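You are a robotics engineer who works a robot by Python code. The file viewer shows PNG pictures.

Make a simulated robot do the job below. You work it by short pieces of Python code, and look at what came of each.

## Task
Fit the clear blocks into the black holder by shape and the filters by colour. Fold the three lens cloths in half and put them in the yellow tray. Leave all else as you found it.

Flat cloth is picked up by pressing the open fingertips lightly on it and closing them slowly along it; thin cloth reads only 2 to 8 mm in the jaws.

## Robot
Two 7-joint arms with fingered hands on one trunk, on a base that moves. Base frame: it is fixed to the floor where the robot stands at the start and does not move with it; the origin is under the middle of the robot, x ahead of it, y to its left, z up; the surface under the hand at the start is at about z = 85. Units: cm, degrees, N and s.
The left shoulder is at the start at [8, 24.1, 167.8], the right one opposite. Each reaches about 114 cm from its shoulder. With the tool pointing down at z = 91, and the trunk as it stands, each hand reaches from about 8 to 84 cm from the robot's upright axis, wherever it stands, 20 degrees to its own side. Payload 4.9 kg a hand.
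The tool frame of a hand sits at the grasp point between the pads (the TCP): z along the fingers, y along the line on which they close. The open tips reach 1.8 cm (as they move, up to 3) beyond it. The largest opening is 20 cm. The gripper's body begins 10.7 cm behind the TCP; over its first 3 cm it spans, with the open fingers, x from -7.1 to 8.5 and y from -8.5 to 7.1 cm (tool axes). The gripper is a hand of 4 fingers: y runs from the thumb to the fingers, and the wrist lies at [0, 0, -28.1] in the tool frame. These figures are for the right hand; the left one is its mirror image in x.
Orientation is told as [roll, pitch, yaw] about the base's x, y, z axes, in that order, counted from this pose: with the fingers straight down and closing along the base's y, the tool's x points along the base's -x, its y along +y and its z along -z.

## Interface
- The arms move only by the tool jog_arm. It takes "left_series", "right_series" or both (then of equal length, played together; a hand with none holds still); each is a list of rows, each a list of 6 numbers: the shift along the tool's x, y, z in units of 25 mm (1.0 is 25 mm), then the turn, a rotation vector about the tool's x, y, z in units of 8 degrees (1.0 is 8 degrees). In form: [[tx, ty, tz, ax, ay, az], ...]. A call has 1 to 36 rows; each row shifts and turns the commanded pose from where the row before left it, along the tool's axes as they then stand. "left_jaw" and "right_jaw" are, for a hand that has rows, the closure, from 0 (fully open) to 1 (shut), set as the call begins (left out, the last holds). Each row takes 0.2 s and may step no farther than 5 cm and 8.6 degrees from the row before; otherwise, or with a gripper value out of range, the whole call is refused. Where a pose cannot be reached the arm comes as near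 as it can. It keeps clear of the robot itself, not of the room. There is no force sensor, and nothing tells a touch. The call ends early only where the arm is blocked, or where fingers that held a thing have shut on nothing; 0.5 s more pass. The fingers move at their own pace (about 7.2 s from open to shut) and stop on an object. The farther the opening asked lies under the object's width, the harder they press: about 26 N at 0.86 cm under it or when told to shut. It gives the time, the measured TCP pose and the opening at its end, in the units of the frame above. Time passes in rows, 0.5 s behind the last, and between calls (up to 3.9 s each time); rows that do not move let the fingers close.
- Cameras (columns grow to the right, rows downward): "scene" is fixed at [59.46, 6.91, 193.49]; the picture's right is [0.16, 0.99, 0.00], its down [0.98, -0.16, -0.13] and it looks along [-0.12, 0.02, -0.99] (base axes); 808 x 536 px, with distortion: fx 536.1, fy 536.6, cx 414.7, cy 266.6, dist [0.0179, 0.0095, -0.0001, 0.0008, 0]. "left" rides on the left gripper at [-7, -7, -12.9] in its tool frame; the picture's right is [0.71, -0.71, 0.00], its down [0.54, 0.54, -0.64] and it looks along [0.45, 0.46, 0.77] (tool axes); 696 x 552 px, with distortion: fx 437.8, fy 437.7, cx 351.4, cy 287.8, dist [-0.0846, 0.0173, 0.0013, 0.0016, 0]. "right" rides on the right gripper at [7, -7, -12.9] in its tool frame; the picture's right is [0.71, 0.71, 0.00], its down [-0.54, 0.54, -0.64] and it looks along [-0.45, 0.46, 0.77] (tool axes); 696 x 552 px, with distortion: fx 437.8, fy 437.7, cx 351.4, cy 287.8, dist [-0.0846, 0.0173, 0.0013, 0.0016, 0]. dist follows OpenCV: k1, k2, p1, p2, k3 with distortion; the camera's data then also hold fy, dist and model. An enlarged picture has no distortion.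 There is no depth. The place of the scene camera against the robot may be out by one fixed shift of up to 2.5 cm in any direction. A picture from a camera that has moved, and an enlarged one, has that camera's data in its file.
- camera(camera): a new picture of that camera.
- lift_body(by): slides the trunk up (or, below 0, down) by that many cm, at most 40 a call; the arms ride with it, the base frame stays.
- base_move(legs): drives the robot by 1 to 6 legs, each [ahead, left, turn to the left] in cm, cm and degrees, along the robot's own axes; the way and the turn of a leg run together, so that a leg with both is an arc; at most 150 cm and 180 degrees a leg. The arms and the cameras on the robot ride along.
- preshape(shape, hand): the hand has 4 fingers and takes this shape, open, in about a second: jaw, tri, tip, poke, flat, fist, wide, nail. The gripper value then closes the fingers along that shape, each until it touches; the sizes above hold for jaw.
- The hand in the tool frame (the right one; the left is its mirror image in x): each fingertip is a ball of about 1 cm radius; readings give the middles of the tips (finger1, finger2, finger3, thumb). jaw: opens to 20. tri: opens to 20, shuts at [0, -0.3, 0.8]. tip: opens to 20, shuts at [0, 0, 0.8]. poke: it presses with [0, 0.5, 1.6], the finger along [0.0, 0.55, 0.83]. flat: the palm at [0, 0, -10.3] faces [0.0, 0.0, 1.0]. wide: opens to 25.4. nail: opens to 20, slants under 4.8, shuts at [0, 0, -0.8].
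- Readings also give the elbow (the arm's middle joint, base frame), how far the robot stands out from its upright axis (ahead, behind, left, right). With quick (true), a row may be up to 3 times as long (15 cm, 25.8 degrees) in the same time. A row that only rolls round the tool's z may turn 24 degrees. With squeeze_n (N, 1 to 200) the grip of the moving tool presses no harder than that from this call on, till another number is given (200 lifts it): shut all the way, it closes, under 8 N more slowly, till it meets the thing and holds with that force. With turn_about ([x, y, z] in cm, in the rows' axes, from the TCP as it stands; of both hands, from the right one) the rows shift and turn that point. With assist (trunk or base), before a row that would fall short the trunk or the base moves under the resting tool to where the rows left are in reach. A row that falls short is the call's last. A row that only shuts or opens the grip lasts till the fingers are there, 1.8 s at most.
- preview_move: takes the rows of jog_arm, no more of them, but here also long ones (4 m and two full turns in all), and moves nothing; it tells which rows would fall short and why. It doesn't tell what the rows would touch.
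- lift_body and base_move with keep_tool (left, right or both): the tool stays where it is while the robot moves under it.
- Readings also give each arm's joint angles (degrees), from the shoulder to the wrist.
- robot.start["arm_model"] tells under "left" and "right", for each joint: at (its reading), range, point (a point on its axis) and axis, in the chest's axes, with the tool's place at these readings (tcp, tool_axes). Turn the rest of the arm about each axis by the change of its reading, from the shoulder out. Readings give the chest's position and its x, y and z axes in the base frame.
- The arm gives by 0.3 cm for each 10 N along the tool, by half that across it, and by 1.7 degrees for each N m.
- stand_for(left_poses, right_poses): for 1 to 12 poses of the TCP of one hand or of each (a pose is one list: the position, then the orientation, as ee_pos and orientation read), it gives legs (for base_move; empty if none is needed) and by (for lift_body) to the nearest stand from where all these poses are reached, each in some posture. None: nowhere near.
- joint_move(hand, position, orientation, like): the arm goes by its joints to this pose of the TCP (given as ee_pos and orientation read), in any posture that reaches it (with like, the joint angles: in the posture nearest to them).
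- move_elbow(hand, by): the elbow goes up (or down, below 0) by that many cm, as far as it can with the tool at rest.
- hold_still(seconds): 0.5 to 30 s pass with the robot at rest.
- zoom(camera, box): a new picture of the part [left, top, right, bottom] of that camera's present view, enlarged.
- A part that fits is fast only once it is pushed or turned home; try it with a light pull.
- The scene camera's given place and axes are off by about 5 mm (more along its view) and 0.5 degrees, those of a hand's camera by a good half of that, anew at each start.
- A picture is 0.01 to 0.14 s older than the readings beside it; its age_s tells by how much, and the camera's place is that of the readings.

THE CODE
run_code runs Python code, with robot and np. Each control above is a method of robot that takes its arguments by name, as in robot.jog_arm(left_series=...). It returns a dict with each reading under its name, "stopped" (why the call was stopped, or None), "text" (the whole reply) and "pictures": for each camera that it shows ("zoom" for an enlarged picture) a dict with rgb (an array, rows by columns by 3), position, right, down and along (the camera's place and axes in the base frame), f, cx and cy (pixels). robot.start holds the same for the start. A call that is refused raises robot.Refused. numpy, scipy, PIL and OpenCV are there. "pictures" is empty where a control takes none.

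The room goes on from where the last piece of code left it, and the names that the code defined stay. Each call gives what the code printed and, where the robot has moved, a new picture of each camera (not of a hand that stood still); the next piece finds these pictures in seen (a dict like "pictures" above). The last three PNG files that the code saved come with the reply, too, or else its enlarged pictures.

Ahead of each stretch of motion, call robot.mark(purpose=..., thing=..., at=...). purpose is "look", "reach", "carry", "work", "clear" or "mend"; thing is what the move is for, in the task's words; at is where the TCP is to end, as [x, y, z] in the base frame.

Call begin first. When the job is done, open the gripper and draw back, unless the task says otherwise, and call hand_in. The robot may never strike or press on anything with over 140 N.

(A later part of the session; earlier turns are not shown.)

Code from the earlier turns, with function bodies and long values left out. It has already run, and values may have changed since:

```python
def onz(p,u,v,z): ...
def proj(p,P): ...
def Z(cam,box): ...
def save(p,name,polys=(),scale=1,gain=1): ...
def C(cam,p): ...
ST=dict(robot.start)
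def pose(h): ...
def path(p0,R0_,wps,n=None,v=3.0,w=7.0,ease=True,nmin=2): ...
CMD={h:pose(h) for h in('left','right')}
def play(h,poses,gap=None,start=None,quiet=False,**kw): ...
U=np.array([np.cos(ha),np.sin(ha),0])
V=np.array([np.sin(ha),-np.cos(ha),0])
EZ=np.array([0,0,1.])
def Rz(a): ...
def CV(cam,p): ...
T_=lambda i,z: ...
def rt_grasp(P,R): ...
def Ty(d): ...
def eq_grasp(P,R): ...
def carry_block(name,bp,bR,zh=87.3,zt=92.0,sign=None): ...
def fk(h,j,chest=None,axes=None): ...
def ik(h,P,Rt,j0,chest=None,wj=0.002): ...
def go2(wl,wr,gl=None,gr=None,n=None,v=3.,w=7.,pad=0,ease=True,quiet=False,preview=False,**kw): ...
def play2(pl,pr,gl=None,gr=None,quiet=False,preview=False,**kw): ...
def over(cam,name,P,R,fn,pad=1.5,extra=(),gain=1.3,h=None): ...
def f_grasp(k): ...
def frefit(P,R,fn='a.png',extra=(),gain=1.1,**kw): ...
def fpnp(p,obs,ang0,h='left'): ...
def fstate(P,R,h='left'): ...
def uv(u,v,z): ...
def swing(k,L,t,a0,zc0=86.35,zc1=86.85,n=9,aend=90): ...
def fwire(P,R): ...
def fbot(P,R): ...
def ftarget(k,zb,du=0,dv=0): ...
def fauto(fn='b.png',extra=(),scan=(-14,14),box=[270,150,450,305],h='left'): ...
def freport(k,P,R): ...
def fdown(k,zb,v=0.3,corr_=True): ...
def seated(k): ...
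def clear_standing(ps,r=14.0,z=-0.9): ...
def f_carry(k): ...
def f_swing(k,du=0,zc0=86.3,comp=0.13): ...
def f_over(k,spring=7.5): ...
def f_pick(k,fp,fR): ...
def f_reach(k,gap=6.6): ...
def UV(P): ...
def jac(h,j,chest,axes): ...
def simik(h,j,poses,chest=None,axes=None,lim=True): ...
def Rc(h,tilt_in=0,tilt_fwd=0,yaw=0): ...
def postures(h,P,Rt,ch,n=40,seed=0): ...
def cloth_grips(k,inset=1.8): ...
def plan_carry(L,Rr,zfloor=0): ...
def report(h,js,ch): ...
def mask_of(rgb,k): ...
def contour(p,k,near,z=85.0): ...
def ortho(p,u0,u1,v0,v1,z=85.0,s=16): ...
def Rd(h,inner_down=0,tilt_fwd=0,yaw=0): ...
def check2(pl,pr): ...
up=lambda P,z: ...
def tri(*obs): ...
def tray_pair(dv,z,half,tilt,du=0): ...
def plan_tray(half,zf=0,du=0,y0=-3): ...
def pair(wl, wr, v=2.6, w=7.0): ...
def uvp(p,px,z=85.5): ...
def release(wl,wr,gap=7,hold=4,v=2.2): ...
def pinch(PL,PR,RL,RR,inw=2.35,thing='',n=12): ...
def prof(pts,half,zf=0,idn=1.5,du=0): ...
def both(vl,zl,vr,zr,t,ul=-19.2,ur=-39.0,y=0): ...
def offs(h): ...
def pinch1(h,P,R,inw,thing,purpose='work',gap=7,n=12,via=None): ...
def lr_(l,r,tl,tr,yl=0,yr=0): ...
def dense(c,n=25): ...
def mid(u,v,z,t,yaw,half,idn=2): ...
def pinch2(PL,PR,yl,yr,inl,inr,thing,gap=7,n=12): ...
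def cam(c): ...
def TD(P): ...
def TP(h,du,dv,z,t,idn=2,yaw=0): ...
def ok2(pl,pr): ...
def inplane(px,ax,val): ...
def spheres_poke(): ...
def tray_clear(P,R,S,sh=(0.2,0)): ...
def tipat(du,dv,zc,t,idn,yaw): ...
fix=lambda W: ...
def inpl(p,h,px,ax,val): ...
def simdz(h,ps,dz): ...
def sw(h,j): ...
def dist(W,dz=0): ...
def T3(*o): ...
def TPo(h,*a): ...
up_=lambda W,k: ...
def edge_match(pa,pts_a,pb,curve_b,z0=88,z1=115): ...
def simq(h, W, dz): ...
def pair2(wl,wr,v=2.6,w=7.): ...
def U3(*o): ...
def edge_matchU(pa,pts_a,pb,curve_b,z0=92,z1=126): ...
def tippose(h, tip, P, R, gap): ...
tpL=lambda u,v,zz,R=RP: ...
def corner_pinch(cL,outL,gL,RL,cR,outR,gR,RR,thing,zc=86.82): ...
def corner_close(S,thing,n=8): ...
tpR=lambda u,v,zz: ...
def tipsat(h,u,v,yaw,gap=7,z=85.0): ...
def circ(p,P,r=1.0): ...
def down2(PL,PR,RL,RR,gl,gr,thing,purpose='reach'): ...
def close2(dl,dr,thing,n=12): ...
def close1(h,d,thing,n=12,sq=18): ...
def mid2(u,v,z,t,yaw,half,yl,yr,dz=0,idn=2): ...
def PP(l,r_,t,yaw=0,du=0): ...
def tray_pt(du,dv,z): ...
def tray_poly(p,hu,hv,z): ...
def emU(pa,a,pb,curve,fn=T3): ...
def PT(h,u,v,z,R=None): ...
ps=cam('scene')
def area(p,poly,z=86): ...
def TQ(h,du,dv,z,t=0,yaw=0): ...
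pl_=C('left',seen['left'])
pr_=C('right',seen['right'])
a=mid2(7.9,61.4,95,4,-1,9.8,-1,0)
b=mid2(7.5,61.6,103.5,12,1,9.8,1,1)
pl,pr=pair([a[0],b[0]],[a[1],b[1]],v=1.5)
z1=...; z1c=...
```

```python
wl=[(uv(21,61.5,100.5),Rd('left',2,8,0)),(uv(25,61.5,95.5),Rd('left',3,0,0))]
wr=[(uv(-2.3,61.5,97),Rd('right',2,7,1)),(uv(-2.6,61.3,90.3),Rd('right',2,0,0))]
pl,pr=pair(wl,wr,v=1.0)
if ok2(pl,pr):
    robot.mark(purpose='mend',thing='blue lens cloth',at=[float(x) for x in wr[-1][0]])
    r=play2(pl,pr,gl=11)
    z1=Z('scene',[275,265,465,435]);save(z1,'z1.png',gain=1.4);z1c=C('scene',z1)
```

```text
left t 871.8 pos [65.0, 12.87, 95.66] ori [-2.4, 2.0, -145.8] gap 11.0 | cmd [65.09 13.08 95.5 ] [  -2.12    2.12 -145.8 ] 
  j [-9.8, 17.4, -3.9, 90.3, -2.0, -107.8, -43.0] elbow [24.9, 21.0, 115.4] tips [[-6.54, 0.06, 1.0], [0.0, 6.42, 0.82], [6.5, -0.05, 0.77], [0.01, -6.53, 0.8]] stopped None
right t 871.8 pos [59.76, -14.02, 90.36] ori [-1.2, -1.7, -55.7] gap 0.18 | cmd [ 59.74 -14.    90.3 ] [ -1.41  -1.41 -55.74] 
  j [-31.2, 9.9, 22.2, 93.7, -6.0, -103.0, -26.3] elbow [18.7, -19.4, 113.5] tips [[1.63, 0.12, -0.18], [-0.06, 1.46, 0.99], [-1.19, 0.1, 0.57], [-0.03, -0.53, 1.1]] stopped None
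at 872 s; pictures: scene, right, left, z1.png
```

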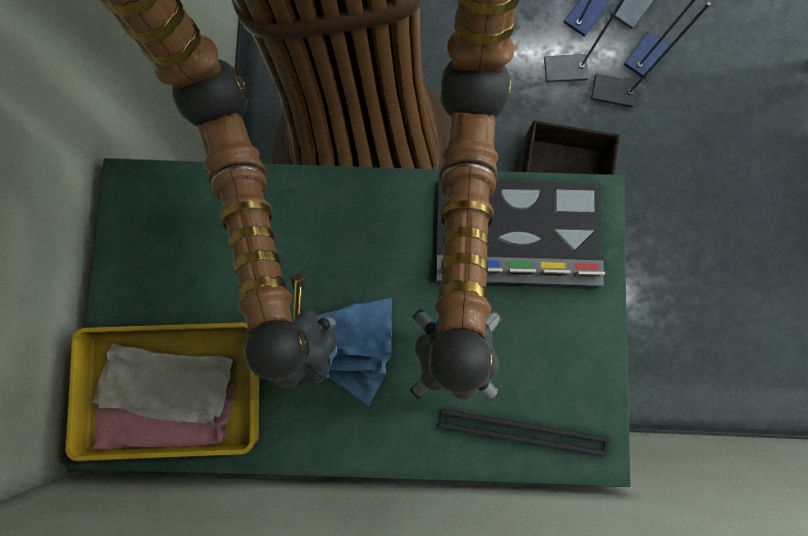

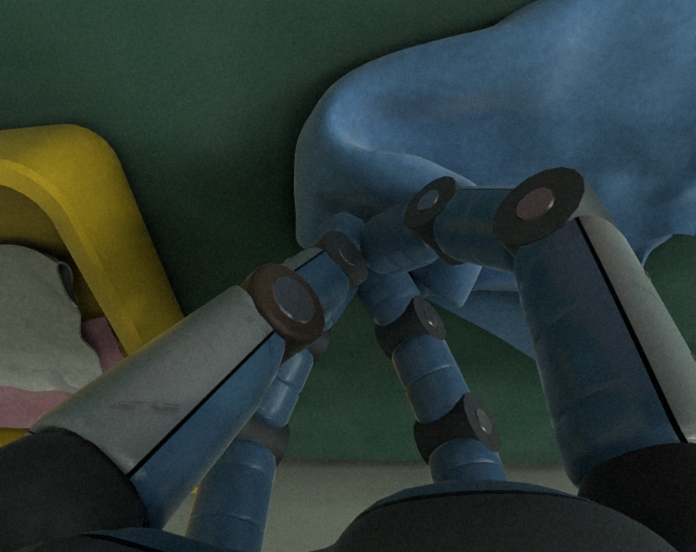

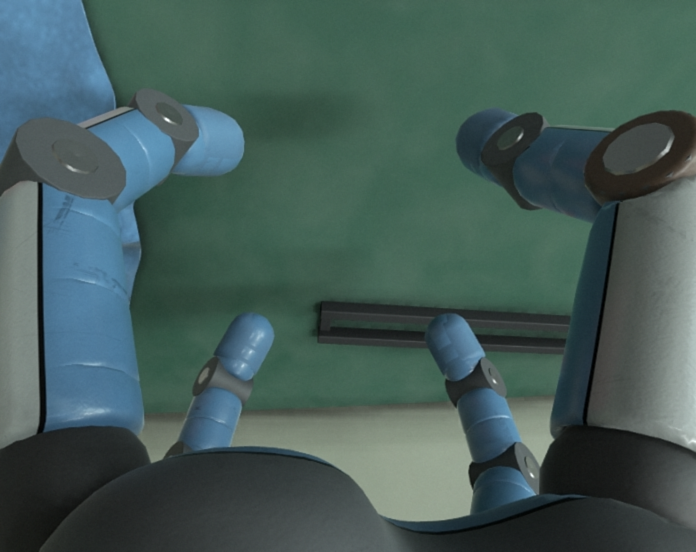

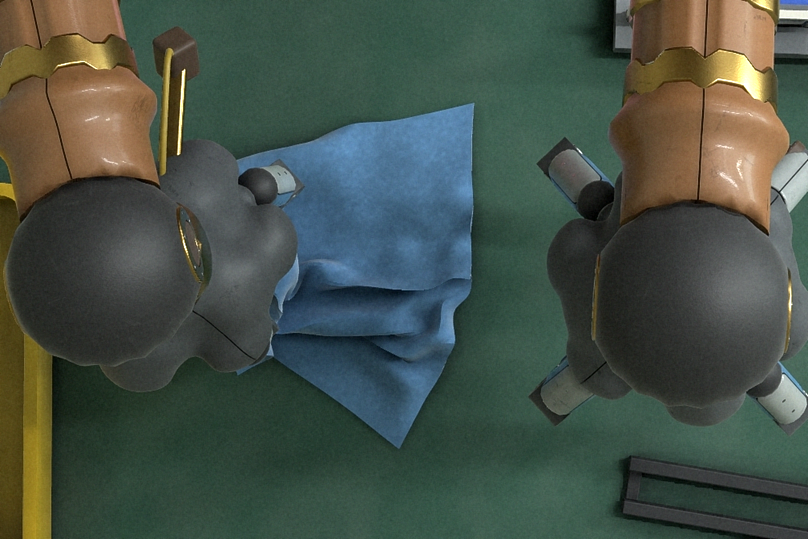

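```python
for px in [(473,103),(400,447),(400,385),(443,226),(470,280),(455,345),(415,362)]: print(px,uvp(z1c,px,85.1))
oz=offs('left');print(oz)
def LT(u,v,a,yaw,dz=0): return (uv(u,v,85.85+0.8+a*np.sin(np.radians(3))+dz)-oz,Rd('left',3,0,yaw))
robot.mark(purpose='mend',thing='blue lens cloth',at=[float(x) for x in LT(23.8,63.45,7.3,0)[0]])
r=play('left',path(*CMD['left'],[LT(16.5,64.3,5.03,-10,5),LT(14.55,64.8,5.03,-13,2),LT(14.55,64.8,5.03,-13)],v=1.5),gap=12.2,quiet=True);print(offs('left'),ST['left_fingertips'])
```

```text
(473, 103) [12.65 50.99]
(400, 447) [ 8.95 72.4 ]
(400, 385) [ 8.78 68.65]
(443, 226) [11.06 58.78]
(470, 280) [12.88 62.07]
(455, 345) [12.1 66.1]
(415, 362) [ 9.66 67.22]
[-0.09 -0.21  0.16]
[-0.03 -0.25  0.45] [[-7.11, 0.03, 0.85], [-0.04, 7.05, 0.84], [7.03, 0.05, 0.79], [0.03, -7.18, 0.76]]
at 875 s; pictures: scene, left
```

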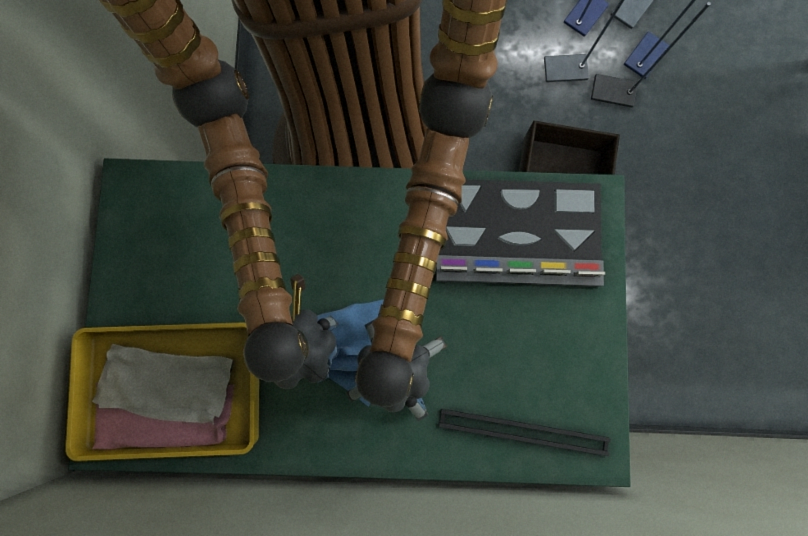

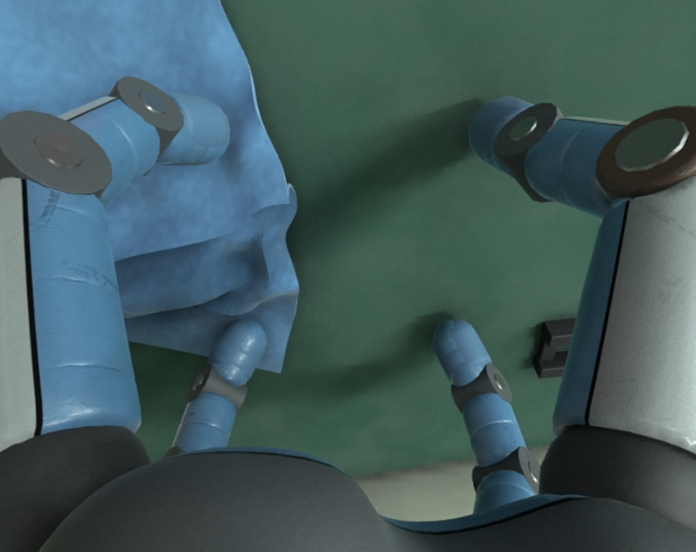

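```python
ps_=path(*CMD['left'],[LT(23.8,63.45,7.3,0)],n=14)
r=play('left',ps_,gap=18.8,quiet=True);print(offs('left'),ST['left_fingertips'])
z1=Z('scene',[275,265,465,435]);save(z1,'z1.png',gain=1.4);z1c=C('scene',z1)
```

```text
[-0.11 -0.3   0.31] [[-10.3, -0.14, 0.81], [0.04, 10.31, 0.82], [10.33, -0.02, 0.98], [-0.03, -10.42, 0.77]]
at 883 s; pictures: scene, left, z1.png
```

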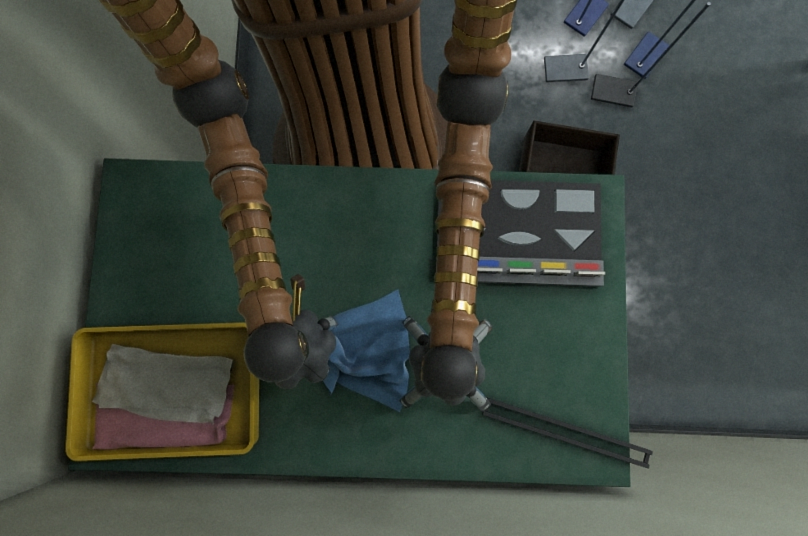

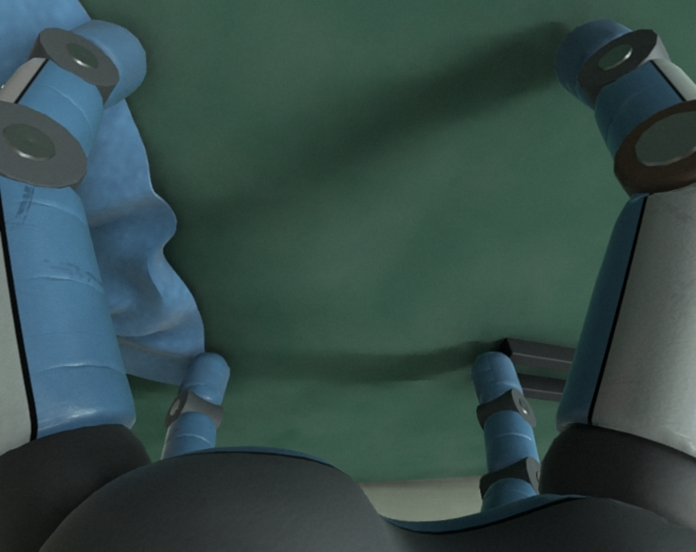

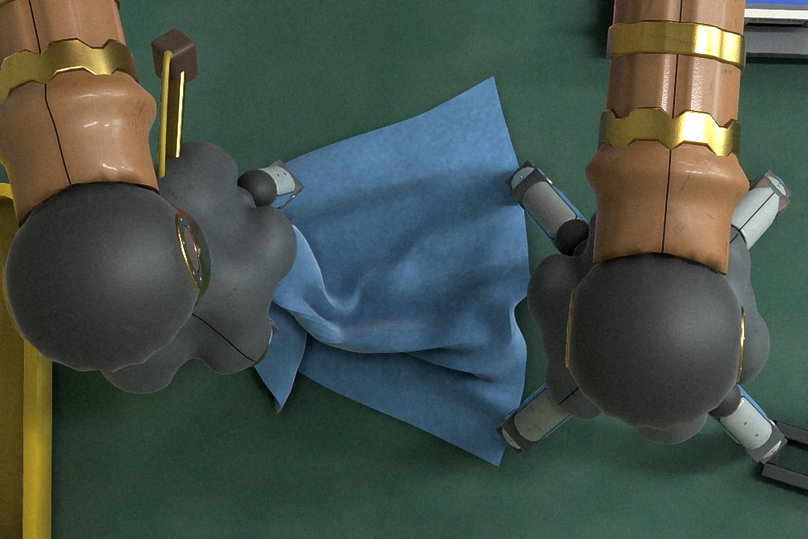

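```python
P,R=CMD['left']
robot.mark(purpose='mend',thing='filter rack',at=[float(x) for x in uv(27,60,96)])
r=play('left',path(P,R,[(P-0.5*U-0.3*V+1.5*EZ,R),(P-0.6*U-0.6*V+5*EZ,R)],v=1.2),quiet=True)
r=play('left',path(*CMD['left'],[(uv(30,58,97),Rd('left',0,2,0))],v=0.8),gap=10,quiet=True)
zk=Z('scene',[420,380,680,490]);zkc=C('scene',zk);save(zk,'zk.png',gain=1.8)
old=ps['rgb'][380:490,420:680];save(old,'old.png',scale=3,gain=1.8)
```

```text
at 889 s; pictures: scene, left, zk.png, old.png
```

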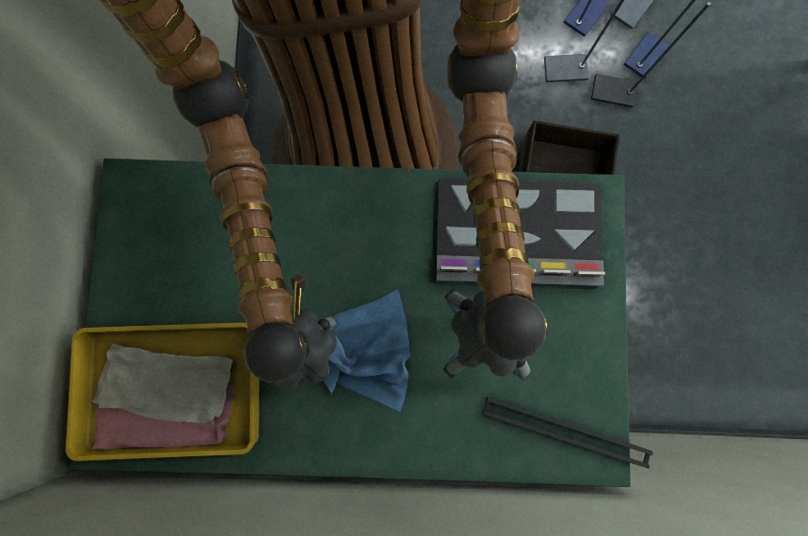

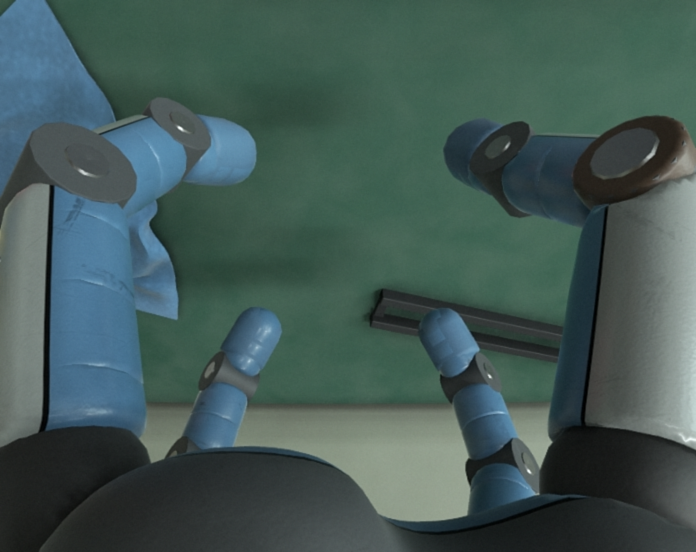

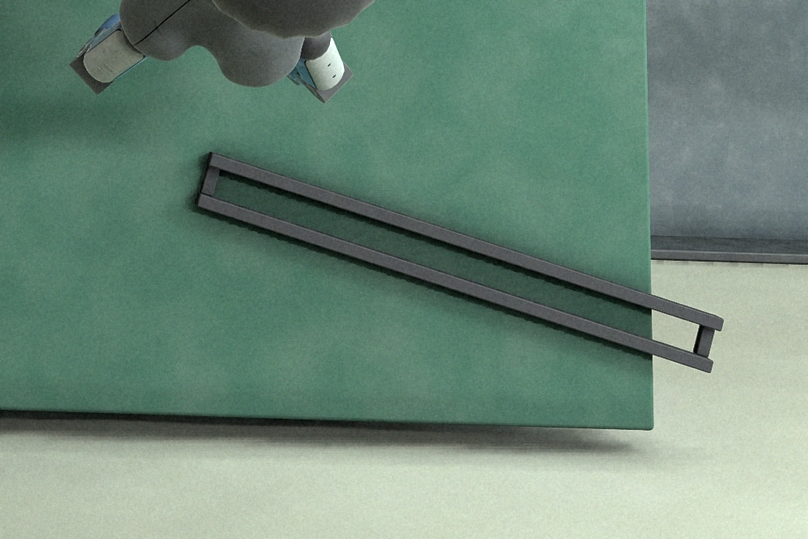

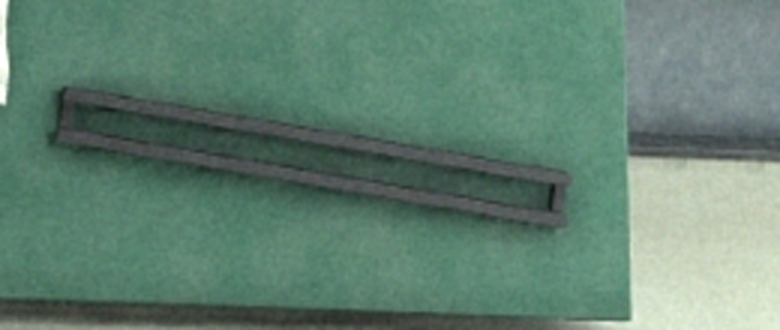

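```python
pl_=C('left',seen['left'])
print(U3((zkc,211,153),(pl_,383,296)),U3((zkc,198,206),(pl_,370,327)),U3((zkc,211,153),(pl_,382,289)))
zr_=86.2
new=np.array([UV(onz(zkc,*px,zr_))[:2] for px in[(211,153),(198,206),(723,319),(712,373)]])
o=lambda x,y:((x+.5)/3-.5+420,(y+.5)/3-.5+380)
old=np.array([UV(onz(ps,*o(*px),zr_))[:2] for px in[(64,88),(55,143),(571,173),(564,227)]])
for nm,q in(('new',new),('old',old)):
    d=q[2:].mean(0)-q[:2].mean(0);print(nm,np.round(q,1).tolist(),'mid',q.mean(0).round(2),'len',np.linalg.norm(d).round(1),'ang',np.degrees(np.arctan2(d[1],d[0])).round(1),'w',np.linalg.norm(q[0]-q[1]).round(2))
p0=robot.start['pictures']['scene'];save(p0['rgb'][380:490,420:680],'start.png',scale=3,gain=1.8)
zl=Z('left',[350,270,570,380]);save(zl,'zl.png',gain=1.8)
```

```text
([32.1, 69.9, 85.8], 0.7) ([31.3, 73.1, 86.0], 0.2) ([32.2, 70.0, 84.9], 0.5)
new [[32.0, 69.8], [31.3, 73.1], [63.7, 78.8], [62.9, 82.0]] mid [47.48 75.94] len 32.9 ang 15.8 w 3.32
old [[23.1, 72.4], [22.6, 75.8], [55.6, 76.5], [55.1, 79.9]] mid [39.08 76.14] len 32.8 ang 7.2 w 3.49
at 893 s; pictures: start.png, zl.png
```

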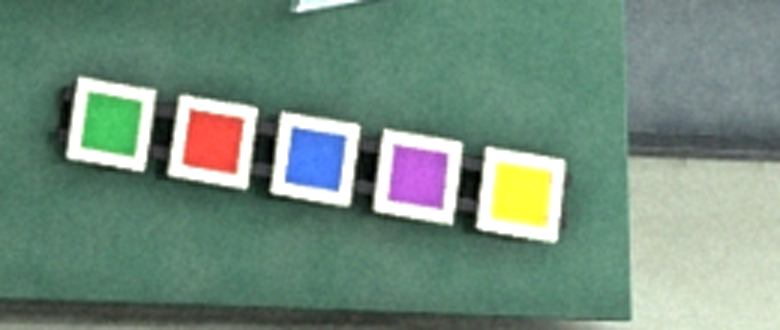

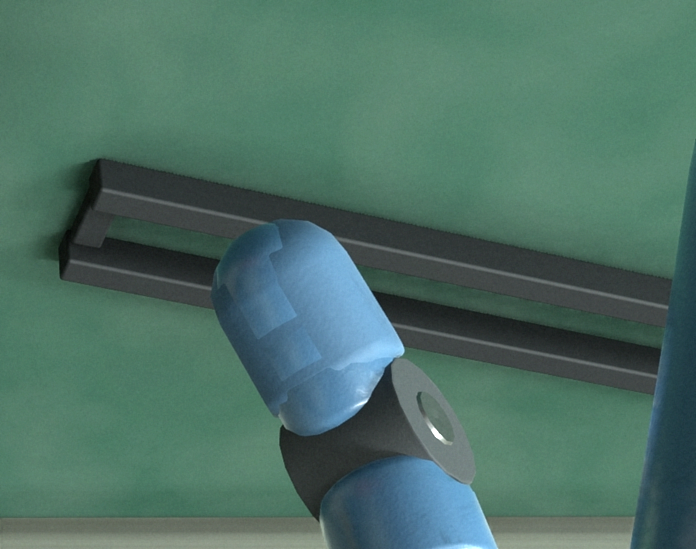

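```python
def along(m,ang,s): return np.array(m)+s*np.array([np.cos(np.radians(ang)),np.sin(np.radians(ang))])
zr_=86.0
new=np.array([UV(onz(zkc,*px,zr_))[:2] for px in[(211,153),(198,206),(723,319),(712,373)]])
old=np.array([UV(onz(ps,*o(*px),zr_))[:2] for px in[(64,88),(55,143),(571,173),(564,227)]])
RACK0=old.copy()
g1=along(new.mean(0),15.8,-8.8);g0=along(old.mean(0),7.2,-8.8);print(g1,g0)
oz=offs('left');print(oz)
G1=(uv(g1[0],g1[1],86.85)-oz,Rd('left',0,0,-15.8));G0=(uv(g0[0],g0[1],86.9)-oz,Rd('left',0,0,-7.2))
print(dist(G1),dist(G0))
robot.mark(purpose='mend',thing='filter rack',at=[float(x) for x in G1[0]])
r=play('left',path(*CMD['left'],[(G1[0]+7*EZ-2*V,G1[1]),(G1[0]+3*EZ,G1[1])],v=2.4),gap=9.5)
pl_=cam('left');save(pl_,'l.png',[circ(pl_,P) for P in tipsat('left',g1[0],g1[1],-15.8,9.5,85.8)],scale=2,gain=1.3)
```

```text
[39.07 73.58] [30.39 75.07]
[-0.03 -0.29  0.18]
83.1 83.3
left t 895.9 pos [79.52, 24.69, 89.79] ori [0.1, -0.2, -161.5] gap 9.48 | cmd [79.61 24.93 89.67] [   0.      0.   -161.56] 
  j [0.9, 36.5, -1.3, 52.0, 0.9, -88.4, -71.6] elbow [37.9, 24.6, 123.4] tips [[-5.6, -0.04, 0.82], [0.04, 5.72, 0.82], [5.66, 0.04, 0.82], [0.03, -5.67, 0.79]] stopped None
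at 896 s; pictures: scene, left, l.png
```

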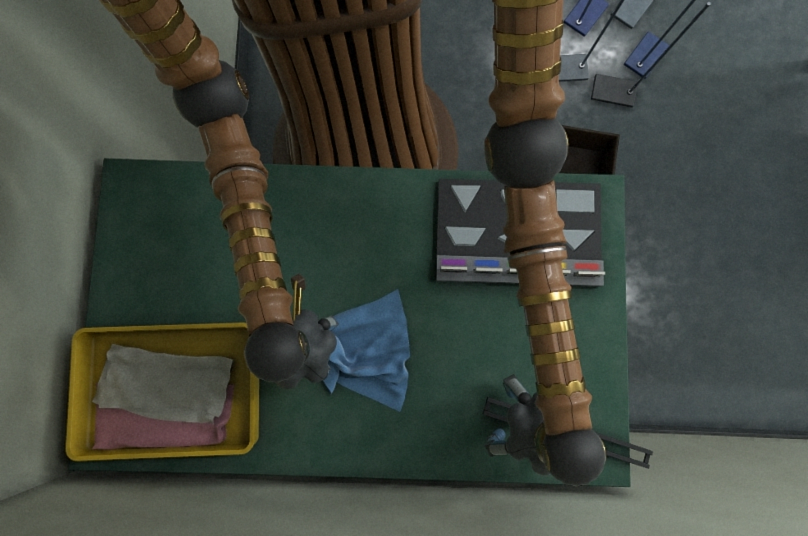

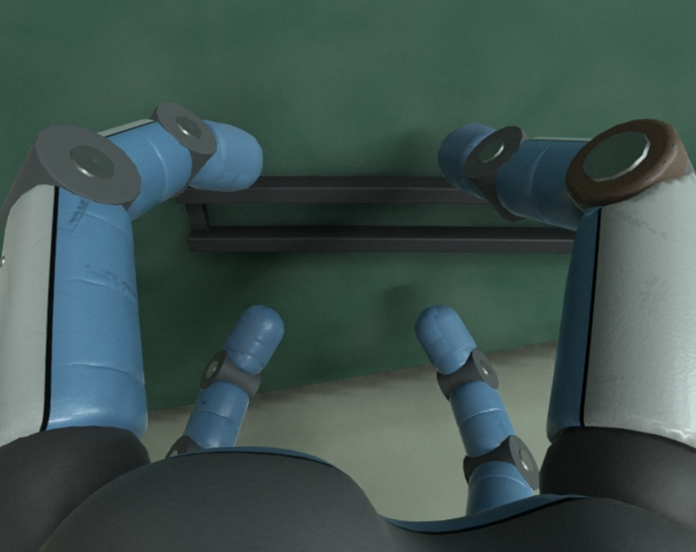

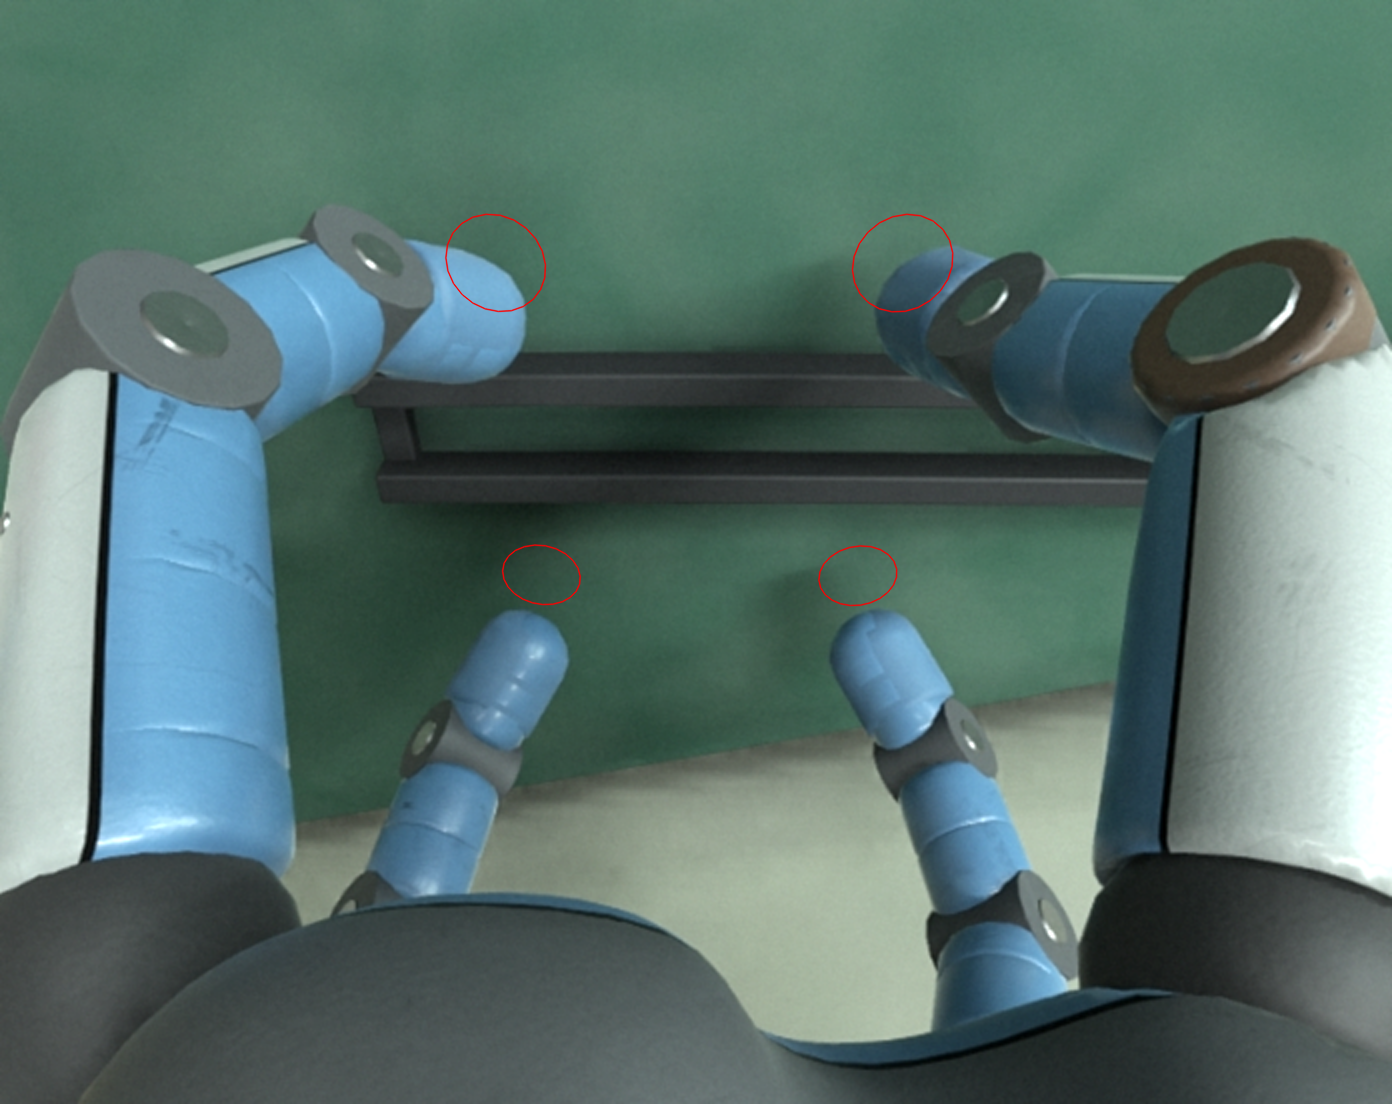

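```python
r=play('left',path(*CMD['left'],[G1],v=1.0),quiet=True);print(offs('left'))
r=play('left',[G1]*11,gap=4.6,squeeze_n=8);
robot.mark(purpose='mend',thing='filter rack',at=[float(x) for x in G0[0]])
r=play('left',path(*CMD['left'],[G0],v=1.1));print(offs('left'))
zk=Z('scene',[420,380,680,490]);zkc=C('scene',zk);save(zk,'zk.png',[proj(zkc,[uv(*RACK0[i],86.0) for i in(0,1,3,2)])],gain=1.8)
```

```text
[ 0.01 -0.26  0.26]
left t 905.0 pos [79.56, 24.77, 86.86] ori [-0.1, -0.1, -161.4] gap 5.1 | cmd [79.61 24.93 86.67] [   0.      0.   -161.56] 
  j [0.9, 37.8, -1.4, 45.7, 0.8, -83.4, -71.4] elbow [38.6, 24.6, 124.1] tips [[-3.43, -0.09, 0.71], [0.08, 3.34, 0.67], [3.4, 0.13, 0.75], [0.0, -3.29, 0.79]] stopped None
left t 907.6 pos [79.42, 15.91, 86.87] ori [-0.3, 0.0, -153.2] gap 5.15 | cmd [79.45 16.13 86.72] [   0.      0.   -152.96] 
  j [-6.5, 38.5, -0.9, 44.5, 0.3, -82.9, -56.2] elbow [38.8, 20.7, 124.5] tips [[-3.43, -0.09, 0.71], [0.08, 3.34, 0.67], [3.4, -0.04, 0.71], [0.07, -3.22, 0.68]] stopped None
[-0.03 -0.22  0.15]
at 908 s; pictures: scene, left, zk.png
```

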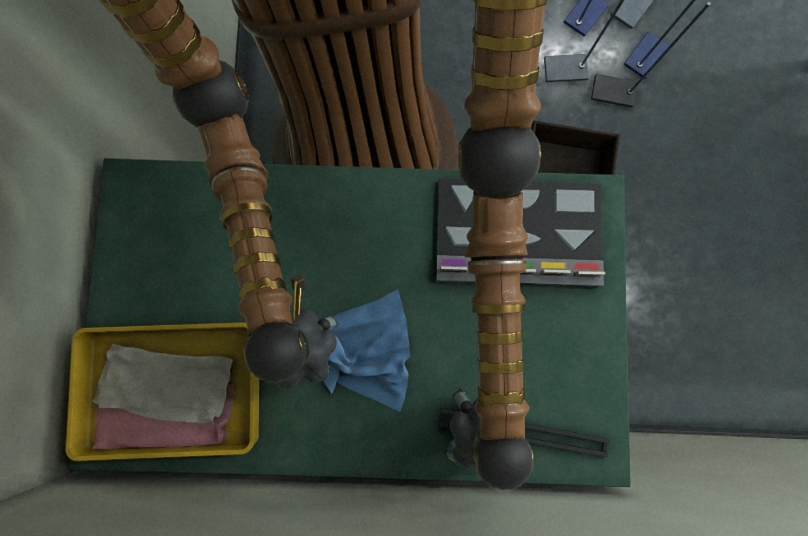

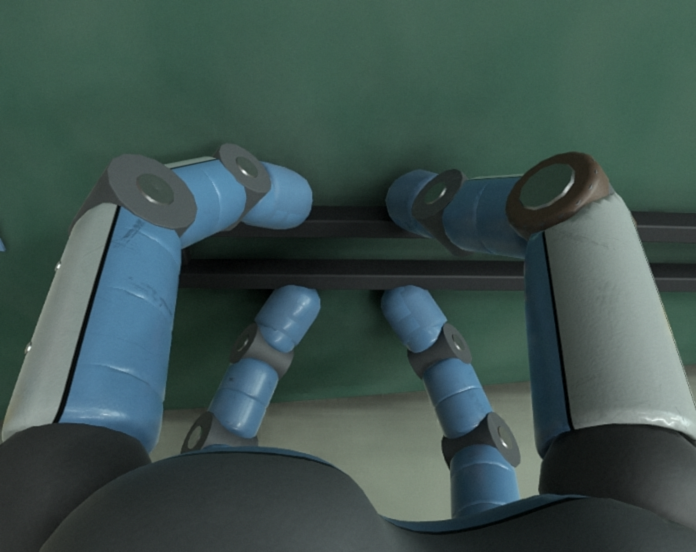

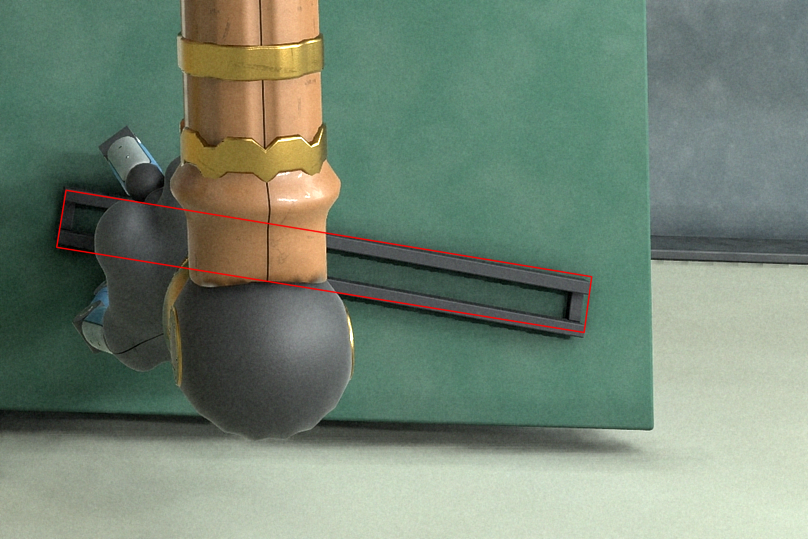

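```python
robot.mark(purpose='clear',thing='filter rack',at=[float(x) for x in G0[0]+5*EZ])
r=play('left',[G0]*5,gap=7.5,squeeze_n=18,quiet=True)
W=(uv(16,61.6,91)-offs('left'),Rd('left',2,0,0))
robot.mark(purpose='reach',thing='blue lens cloth',at=[float(x) for x in W[0]])
r=play('left',path(*CMD['left'],[(G0[0]+3.5*EZ,G0[1]),(uv(24,69,94),Rd('left',1,0,-4)),W],v=2.2),quiet=True)
pl_=cam('left');save(pl_,'l.png',[circ(pl_,P) for P in tipsat('left',16,61.6,0,7.5,85.0)],scale=2,gain=1.3)
```

```text
at 914 s; pictures: scene, left, l.png
```

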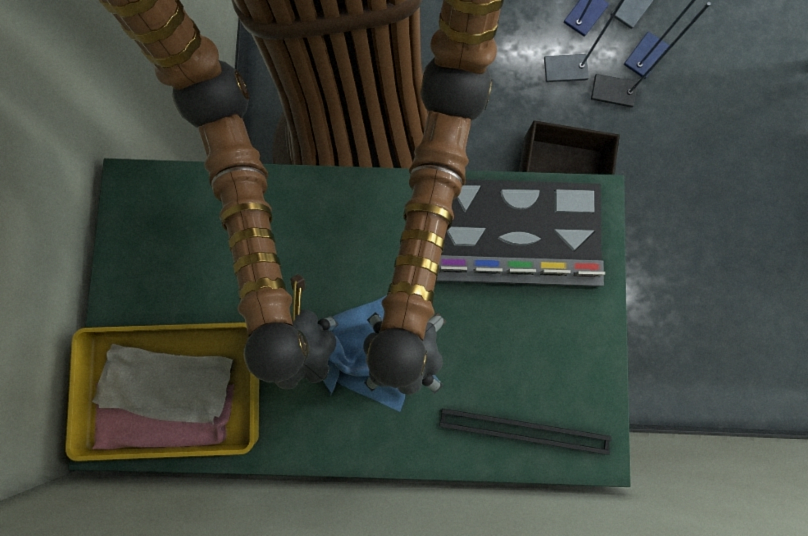

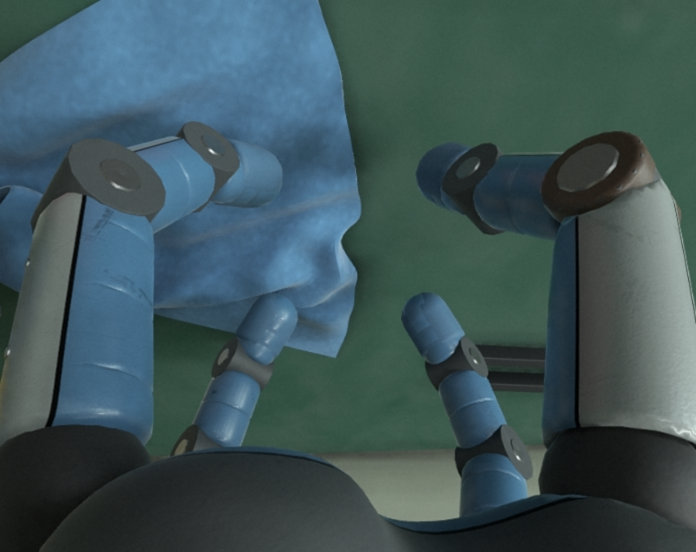

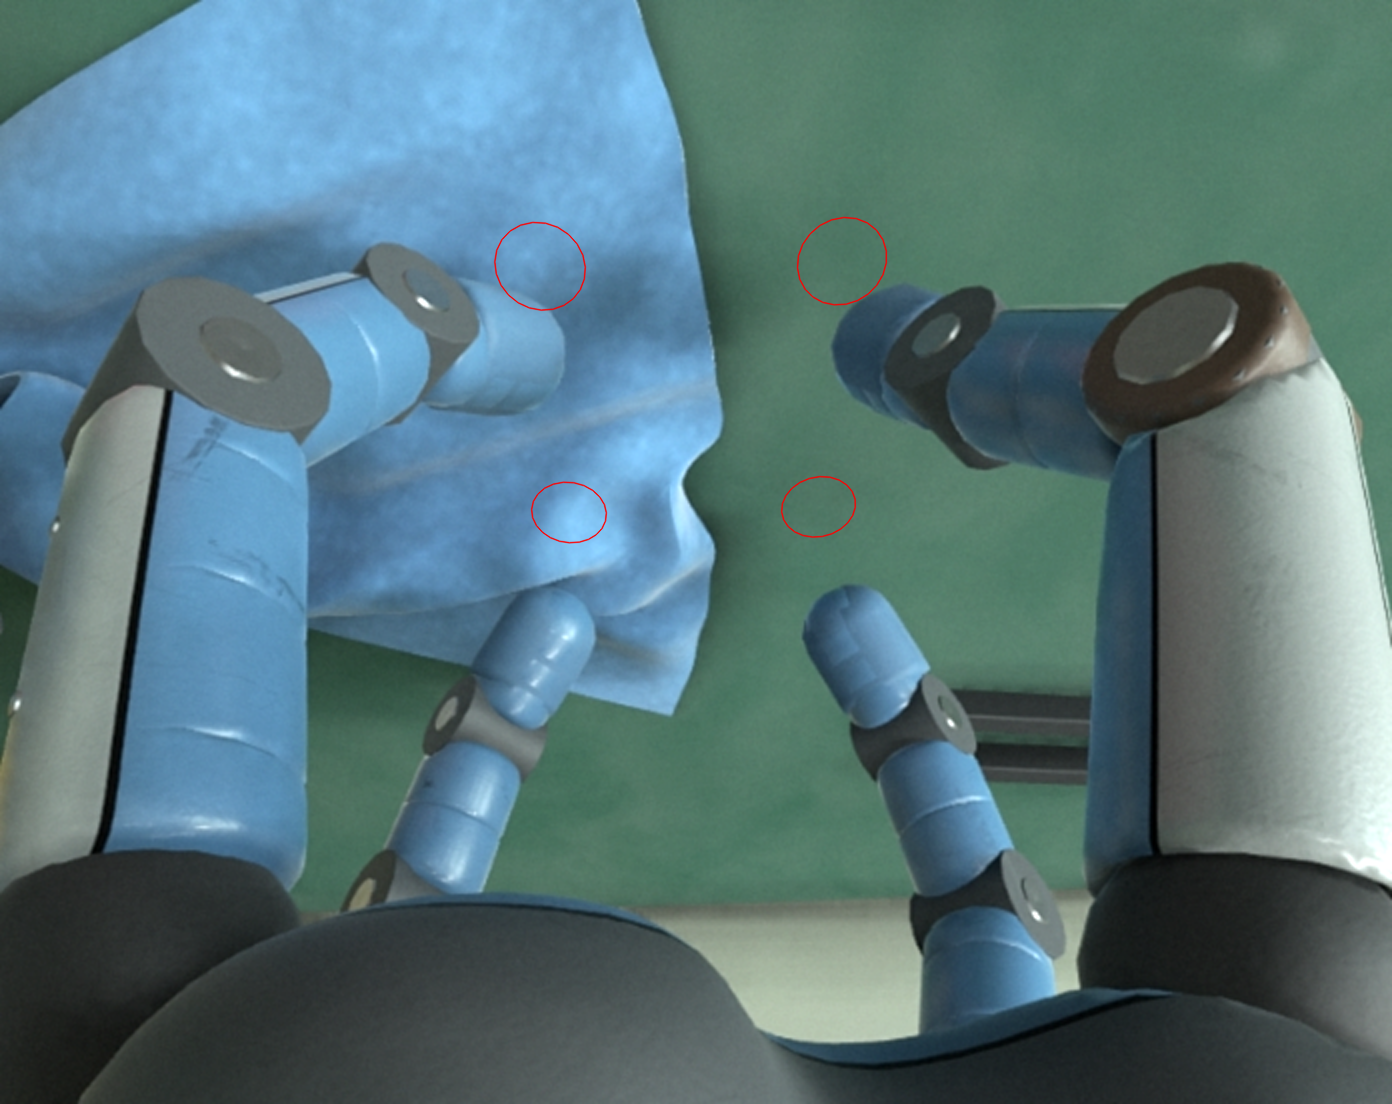

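```python
PL=uv(16.0,62.1,86.86)-offs('left');RL=Rd('left',2,0,6)
robot.mark(purpose='reach',thing='blue lens cloth',at=[float(x) for x in PL])
r=play('left',path(*CMD['left'],[(PL+1.8*EZ,RL),(PL,RL)],v=1.1))
r=close1('left',-(Rz(6)@U)*2.2,'blue lens cloth',n=13)
W=(CMD['left'][0]+3.0*EZ+1.0*U,CMD['left'][1])
robot.mark(purpose='carry',thing='blue lens cloth',at=[float(x) for x in W[0]])
r=play('left',path(*CMD['left'],[W],v=1.2))
```

```text
left t 915.1 pos [64.0, 4.0, 87.1] ori [-1.4, 1.2, -139.8] gap 7.46 | cmd [64.09  4.37 86.72] [  -1.41    1.41 -139.78] 
  j [-20.4, 18.4, -0.6, 76.9, -1.6, -95.7, -29.1] elbow [24.8, 17.9, 115.7] tips [[-4.71, -0.04, 0.83], [-0.01, 4.66, 0.81], [4.66, -0.02, 0.84], [-0.02, -4.83, 0.75]] stopped None
left t 919.3 pos [63.83, 1.89, 87.37] ori [-1.5, 1.4, -139.8] gap 0.0 | cmd [63.91  2.18 87.12] [  -1.41    1.41 -139.78] 
  j [-21.9, 19.2, -1.3, 76.1, -1.5, -95.9, -26.9] elbow [25.2, 17.2, 116.0] tips [[-1.91, -0.14, 0.01], [-0.57, 0.77, 1.05], [0.88, 0.66, 1.27], [-0.01, -0.42, 1.08]] stopped None
left t 920.9 pos [64.01, 2.88, 90.37] ori [-1.5, 1.3, -139.8] gap 0.22 | cmd [64.1   3.16 90.12] [  -1.41    1.41 -139.78] 
  j [-21.1, 19.0, -1.1, 80.6, -1.6, -100.0, -28.0] elbow [25.2, 17.5, 115.9] tips [[-1.96, -0.08, -0.05], [-0.75, 0.46, 0.81], [0.78, 0.55, 1.07], [-0.01, -0.64, 0.86]] stopped None
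at 921 s; pictures: scene, left
```

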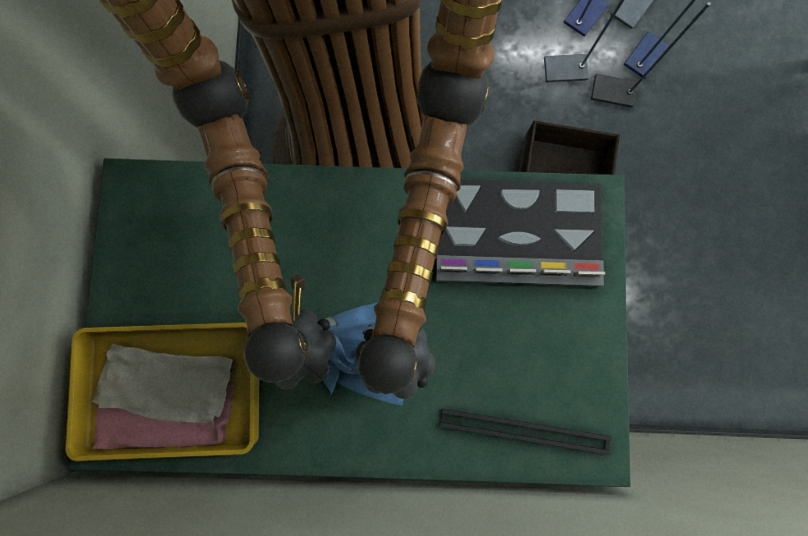

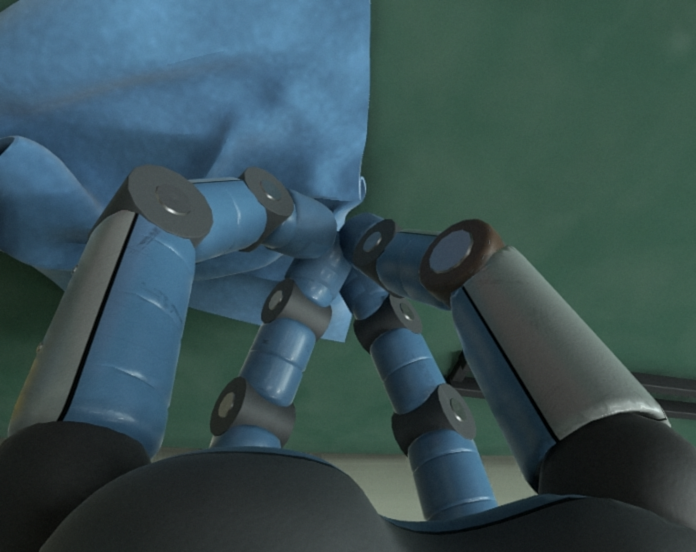

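```python
zl=Z('left',[260,120,440,300]);save(zl,'zl.png',gain=1.4)
z1=Z('scene',[300,285,440,415]);save(z1,'z1.png',gain=1.4)
pl_=C('left',seen['left']);print([proj(pl_,uv(14.8,62.3,z)).round() for z in(85,86,87,88,89.5)])
```

```text
[array([[347., 202.]]), array([[347., 212.]]), array([[348., 224.]]), array([[349., 236.]]), array([[350., 257.]])]
at 926 s; pictures: zl.png, z1.png
```

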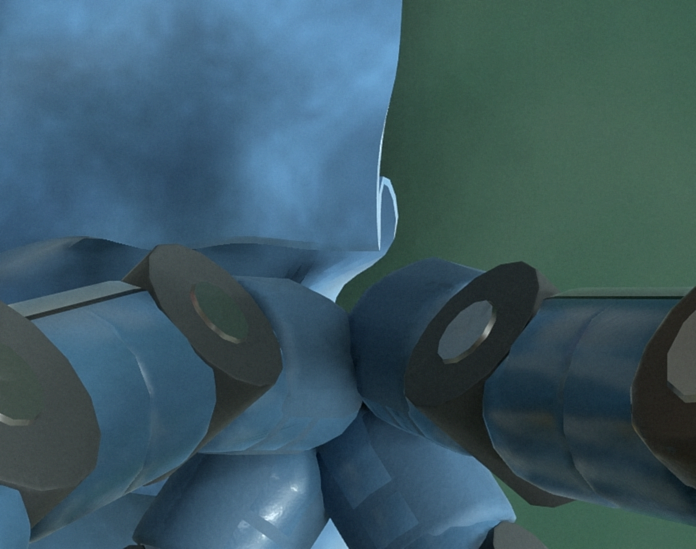

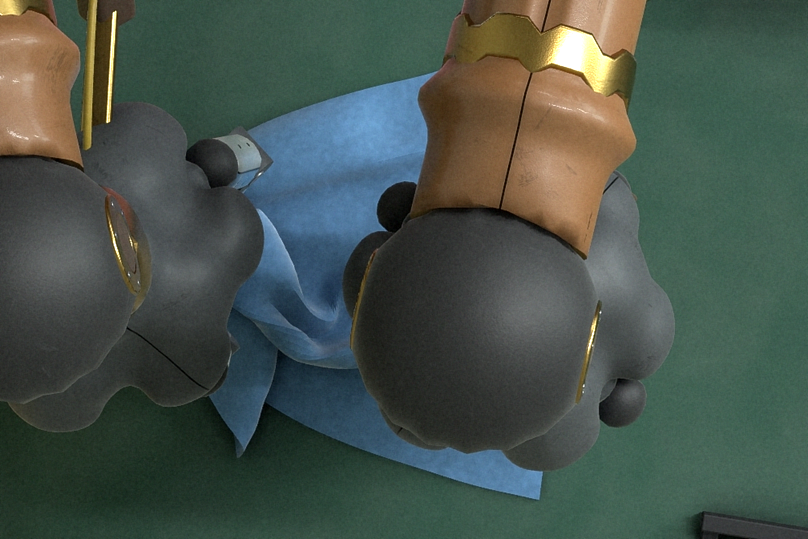

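```python
z1c=C('scene',z1);zlc=C('left',zl)
print('near edge',[uvp(z1c,px,85.1) for px in[(435,73),(360,91),(290,112)]],'far corner',uvp(z1c,(541,498),85.1))
print('left edge',[uvp(pl_,px,85.2) for px in[(370,0),(369,100),(362,160)]],'nose',[uvp(zlc,px,85.6) for px in[(380,250),(250,243),(80,238)]],'under fold',uvp(zlc,(386,178),85.2),'far',uvp(pl_,(346,342),85.1))
print(UV(pose('left')[0]),UV(pose('right')[0]))
```

```text
near edge [array([ 9.82, 52.11]), array([ 6.23, 53.1 ]), array([ 2.9 , 54.22])] far corner [15.66 72.02]
left edge [array([14.8 , 53.82]), array([15.23, 57.42]), array([15.25, 60.05])] nose [array([15.37, 61.86]), array([13.38, 61.91]), array([10.81, 62.04])] under fold [15.36 60.86] far [15.69 71.91]
[14.78 62.35 90.37] [-2.64 61.33 90.33]
at 926 s; pictures: none, as the robot has not moved
```

```python
oz=np.array([-.06,-.28,.2])
robot.mark(purpose='mend',thing='blue lens cloth',at=[float(x) for x in LT(20.1,62.65,3.9,0)[0]])
ps_=path(*CMD['left'],[LT(15.15,62.65,2.25,0,2.5)],n=7)+path(*LT(15.15,62.65,2.25,0,2.5),[LT(15.15,62.65,2.25,0)],n=5)
r=play('left',ps_,gap=4.4,quiet=True);print(offs('left'),ST['left_fingertips'])
r=play('left',path(*CMD['left'],[LT(20.1,62.65,3.9,0)],n=9),gap=9,quiet=True);print(offs('left'),ST['left_fingertips'])
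pa=cam('left');save(pa,'a.png',gain=1.3)
r=play('left',path(*CMD['left'],[LT(20.1,62.65,3.9,0,2),(uv(16,62.5,90.7)-oz,Rd('left',0,0,0))],v=1.3),quiet=True)
z1=Z('scene',[290,275,450,425]);save(z1,'z1.png',gain=1.4);z1c=C('scene',z1)
```

```text
[-0.09 -0.37  0.46] [[-3.23, 0.01, 0.86], [0.12, 3.06, 0.82], [3.2, -0.03, 0.84], [-0.01, -3.1, 0.78]]
[-0.06 -0.4   0.49] [[-5.25, -0.09, 0.84], [0.11, 5.37, 0.79], [5.38, 0.04, 0.77], [-0.07, -5.47, 0.84]]
at 933 s; pictures: scene, left, a.png, z1.png
```

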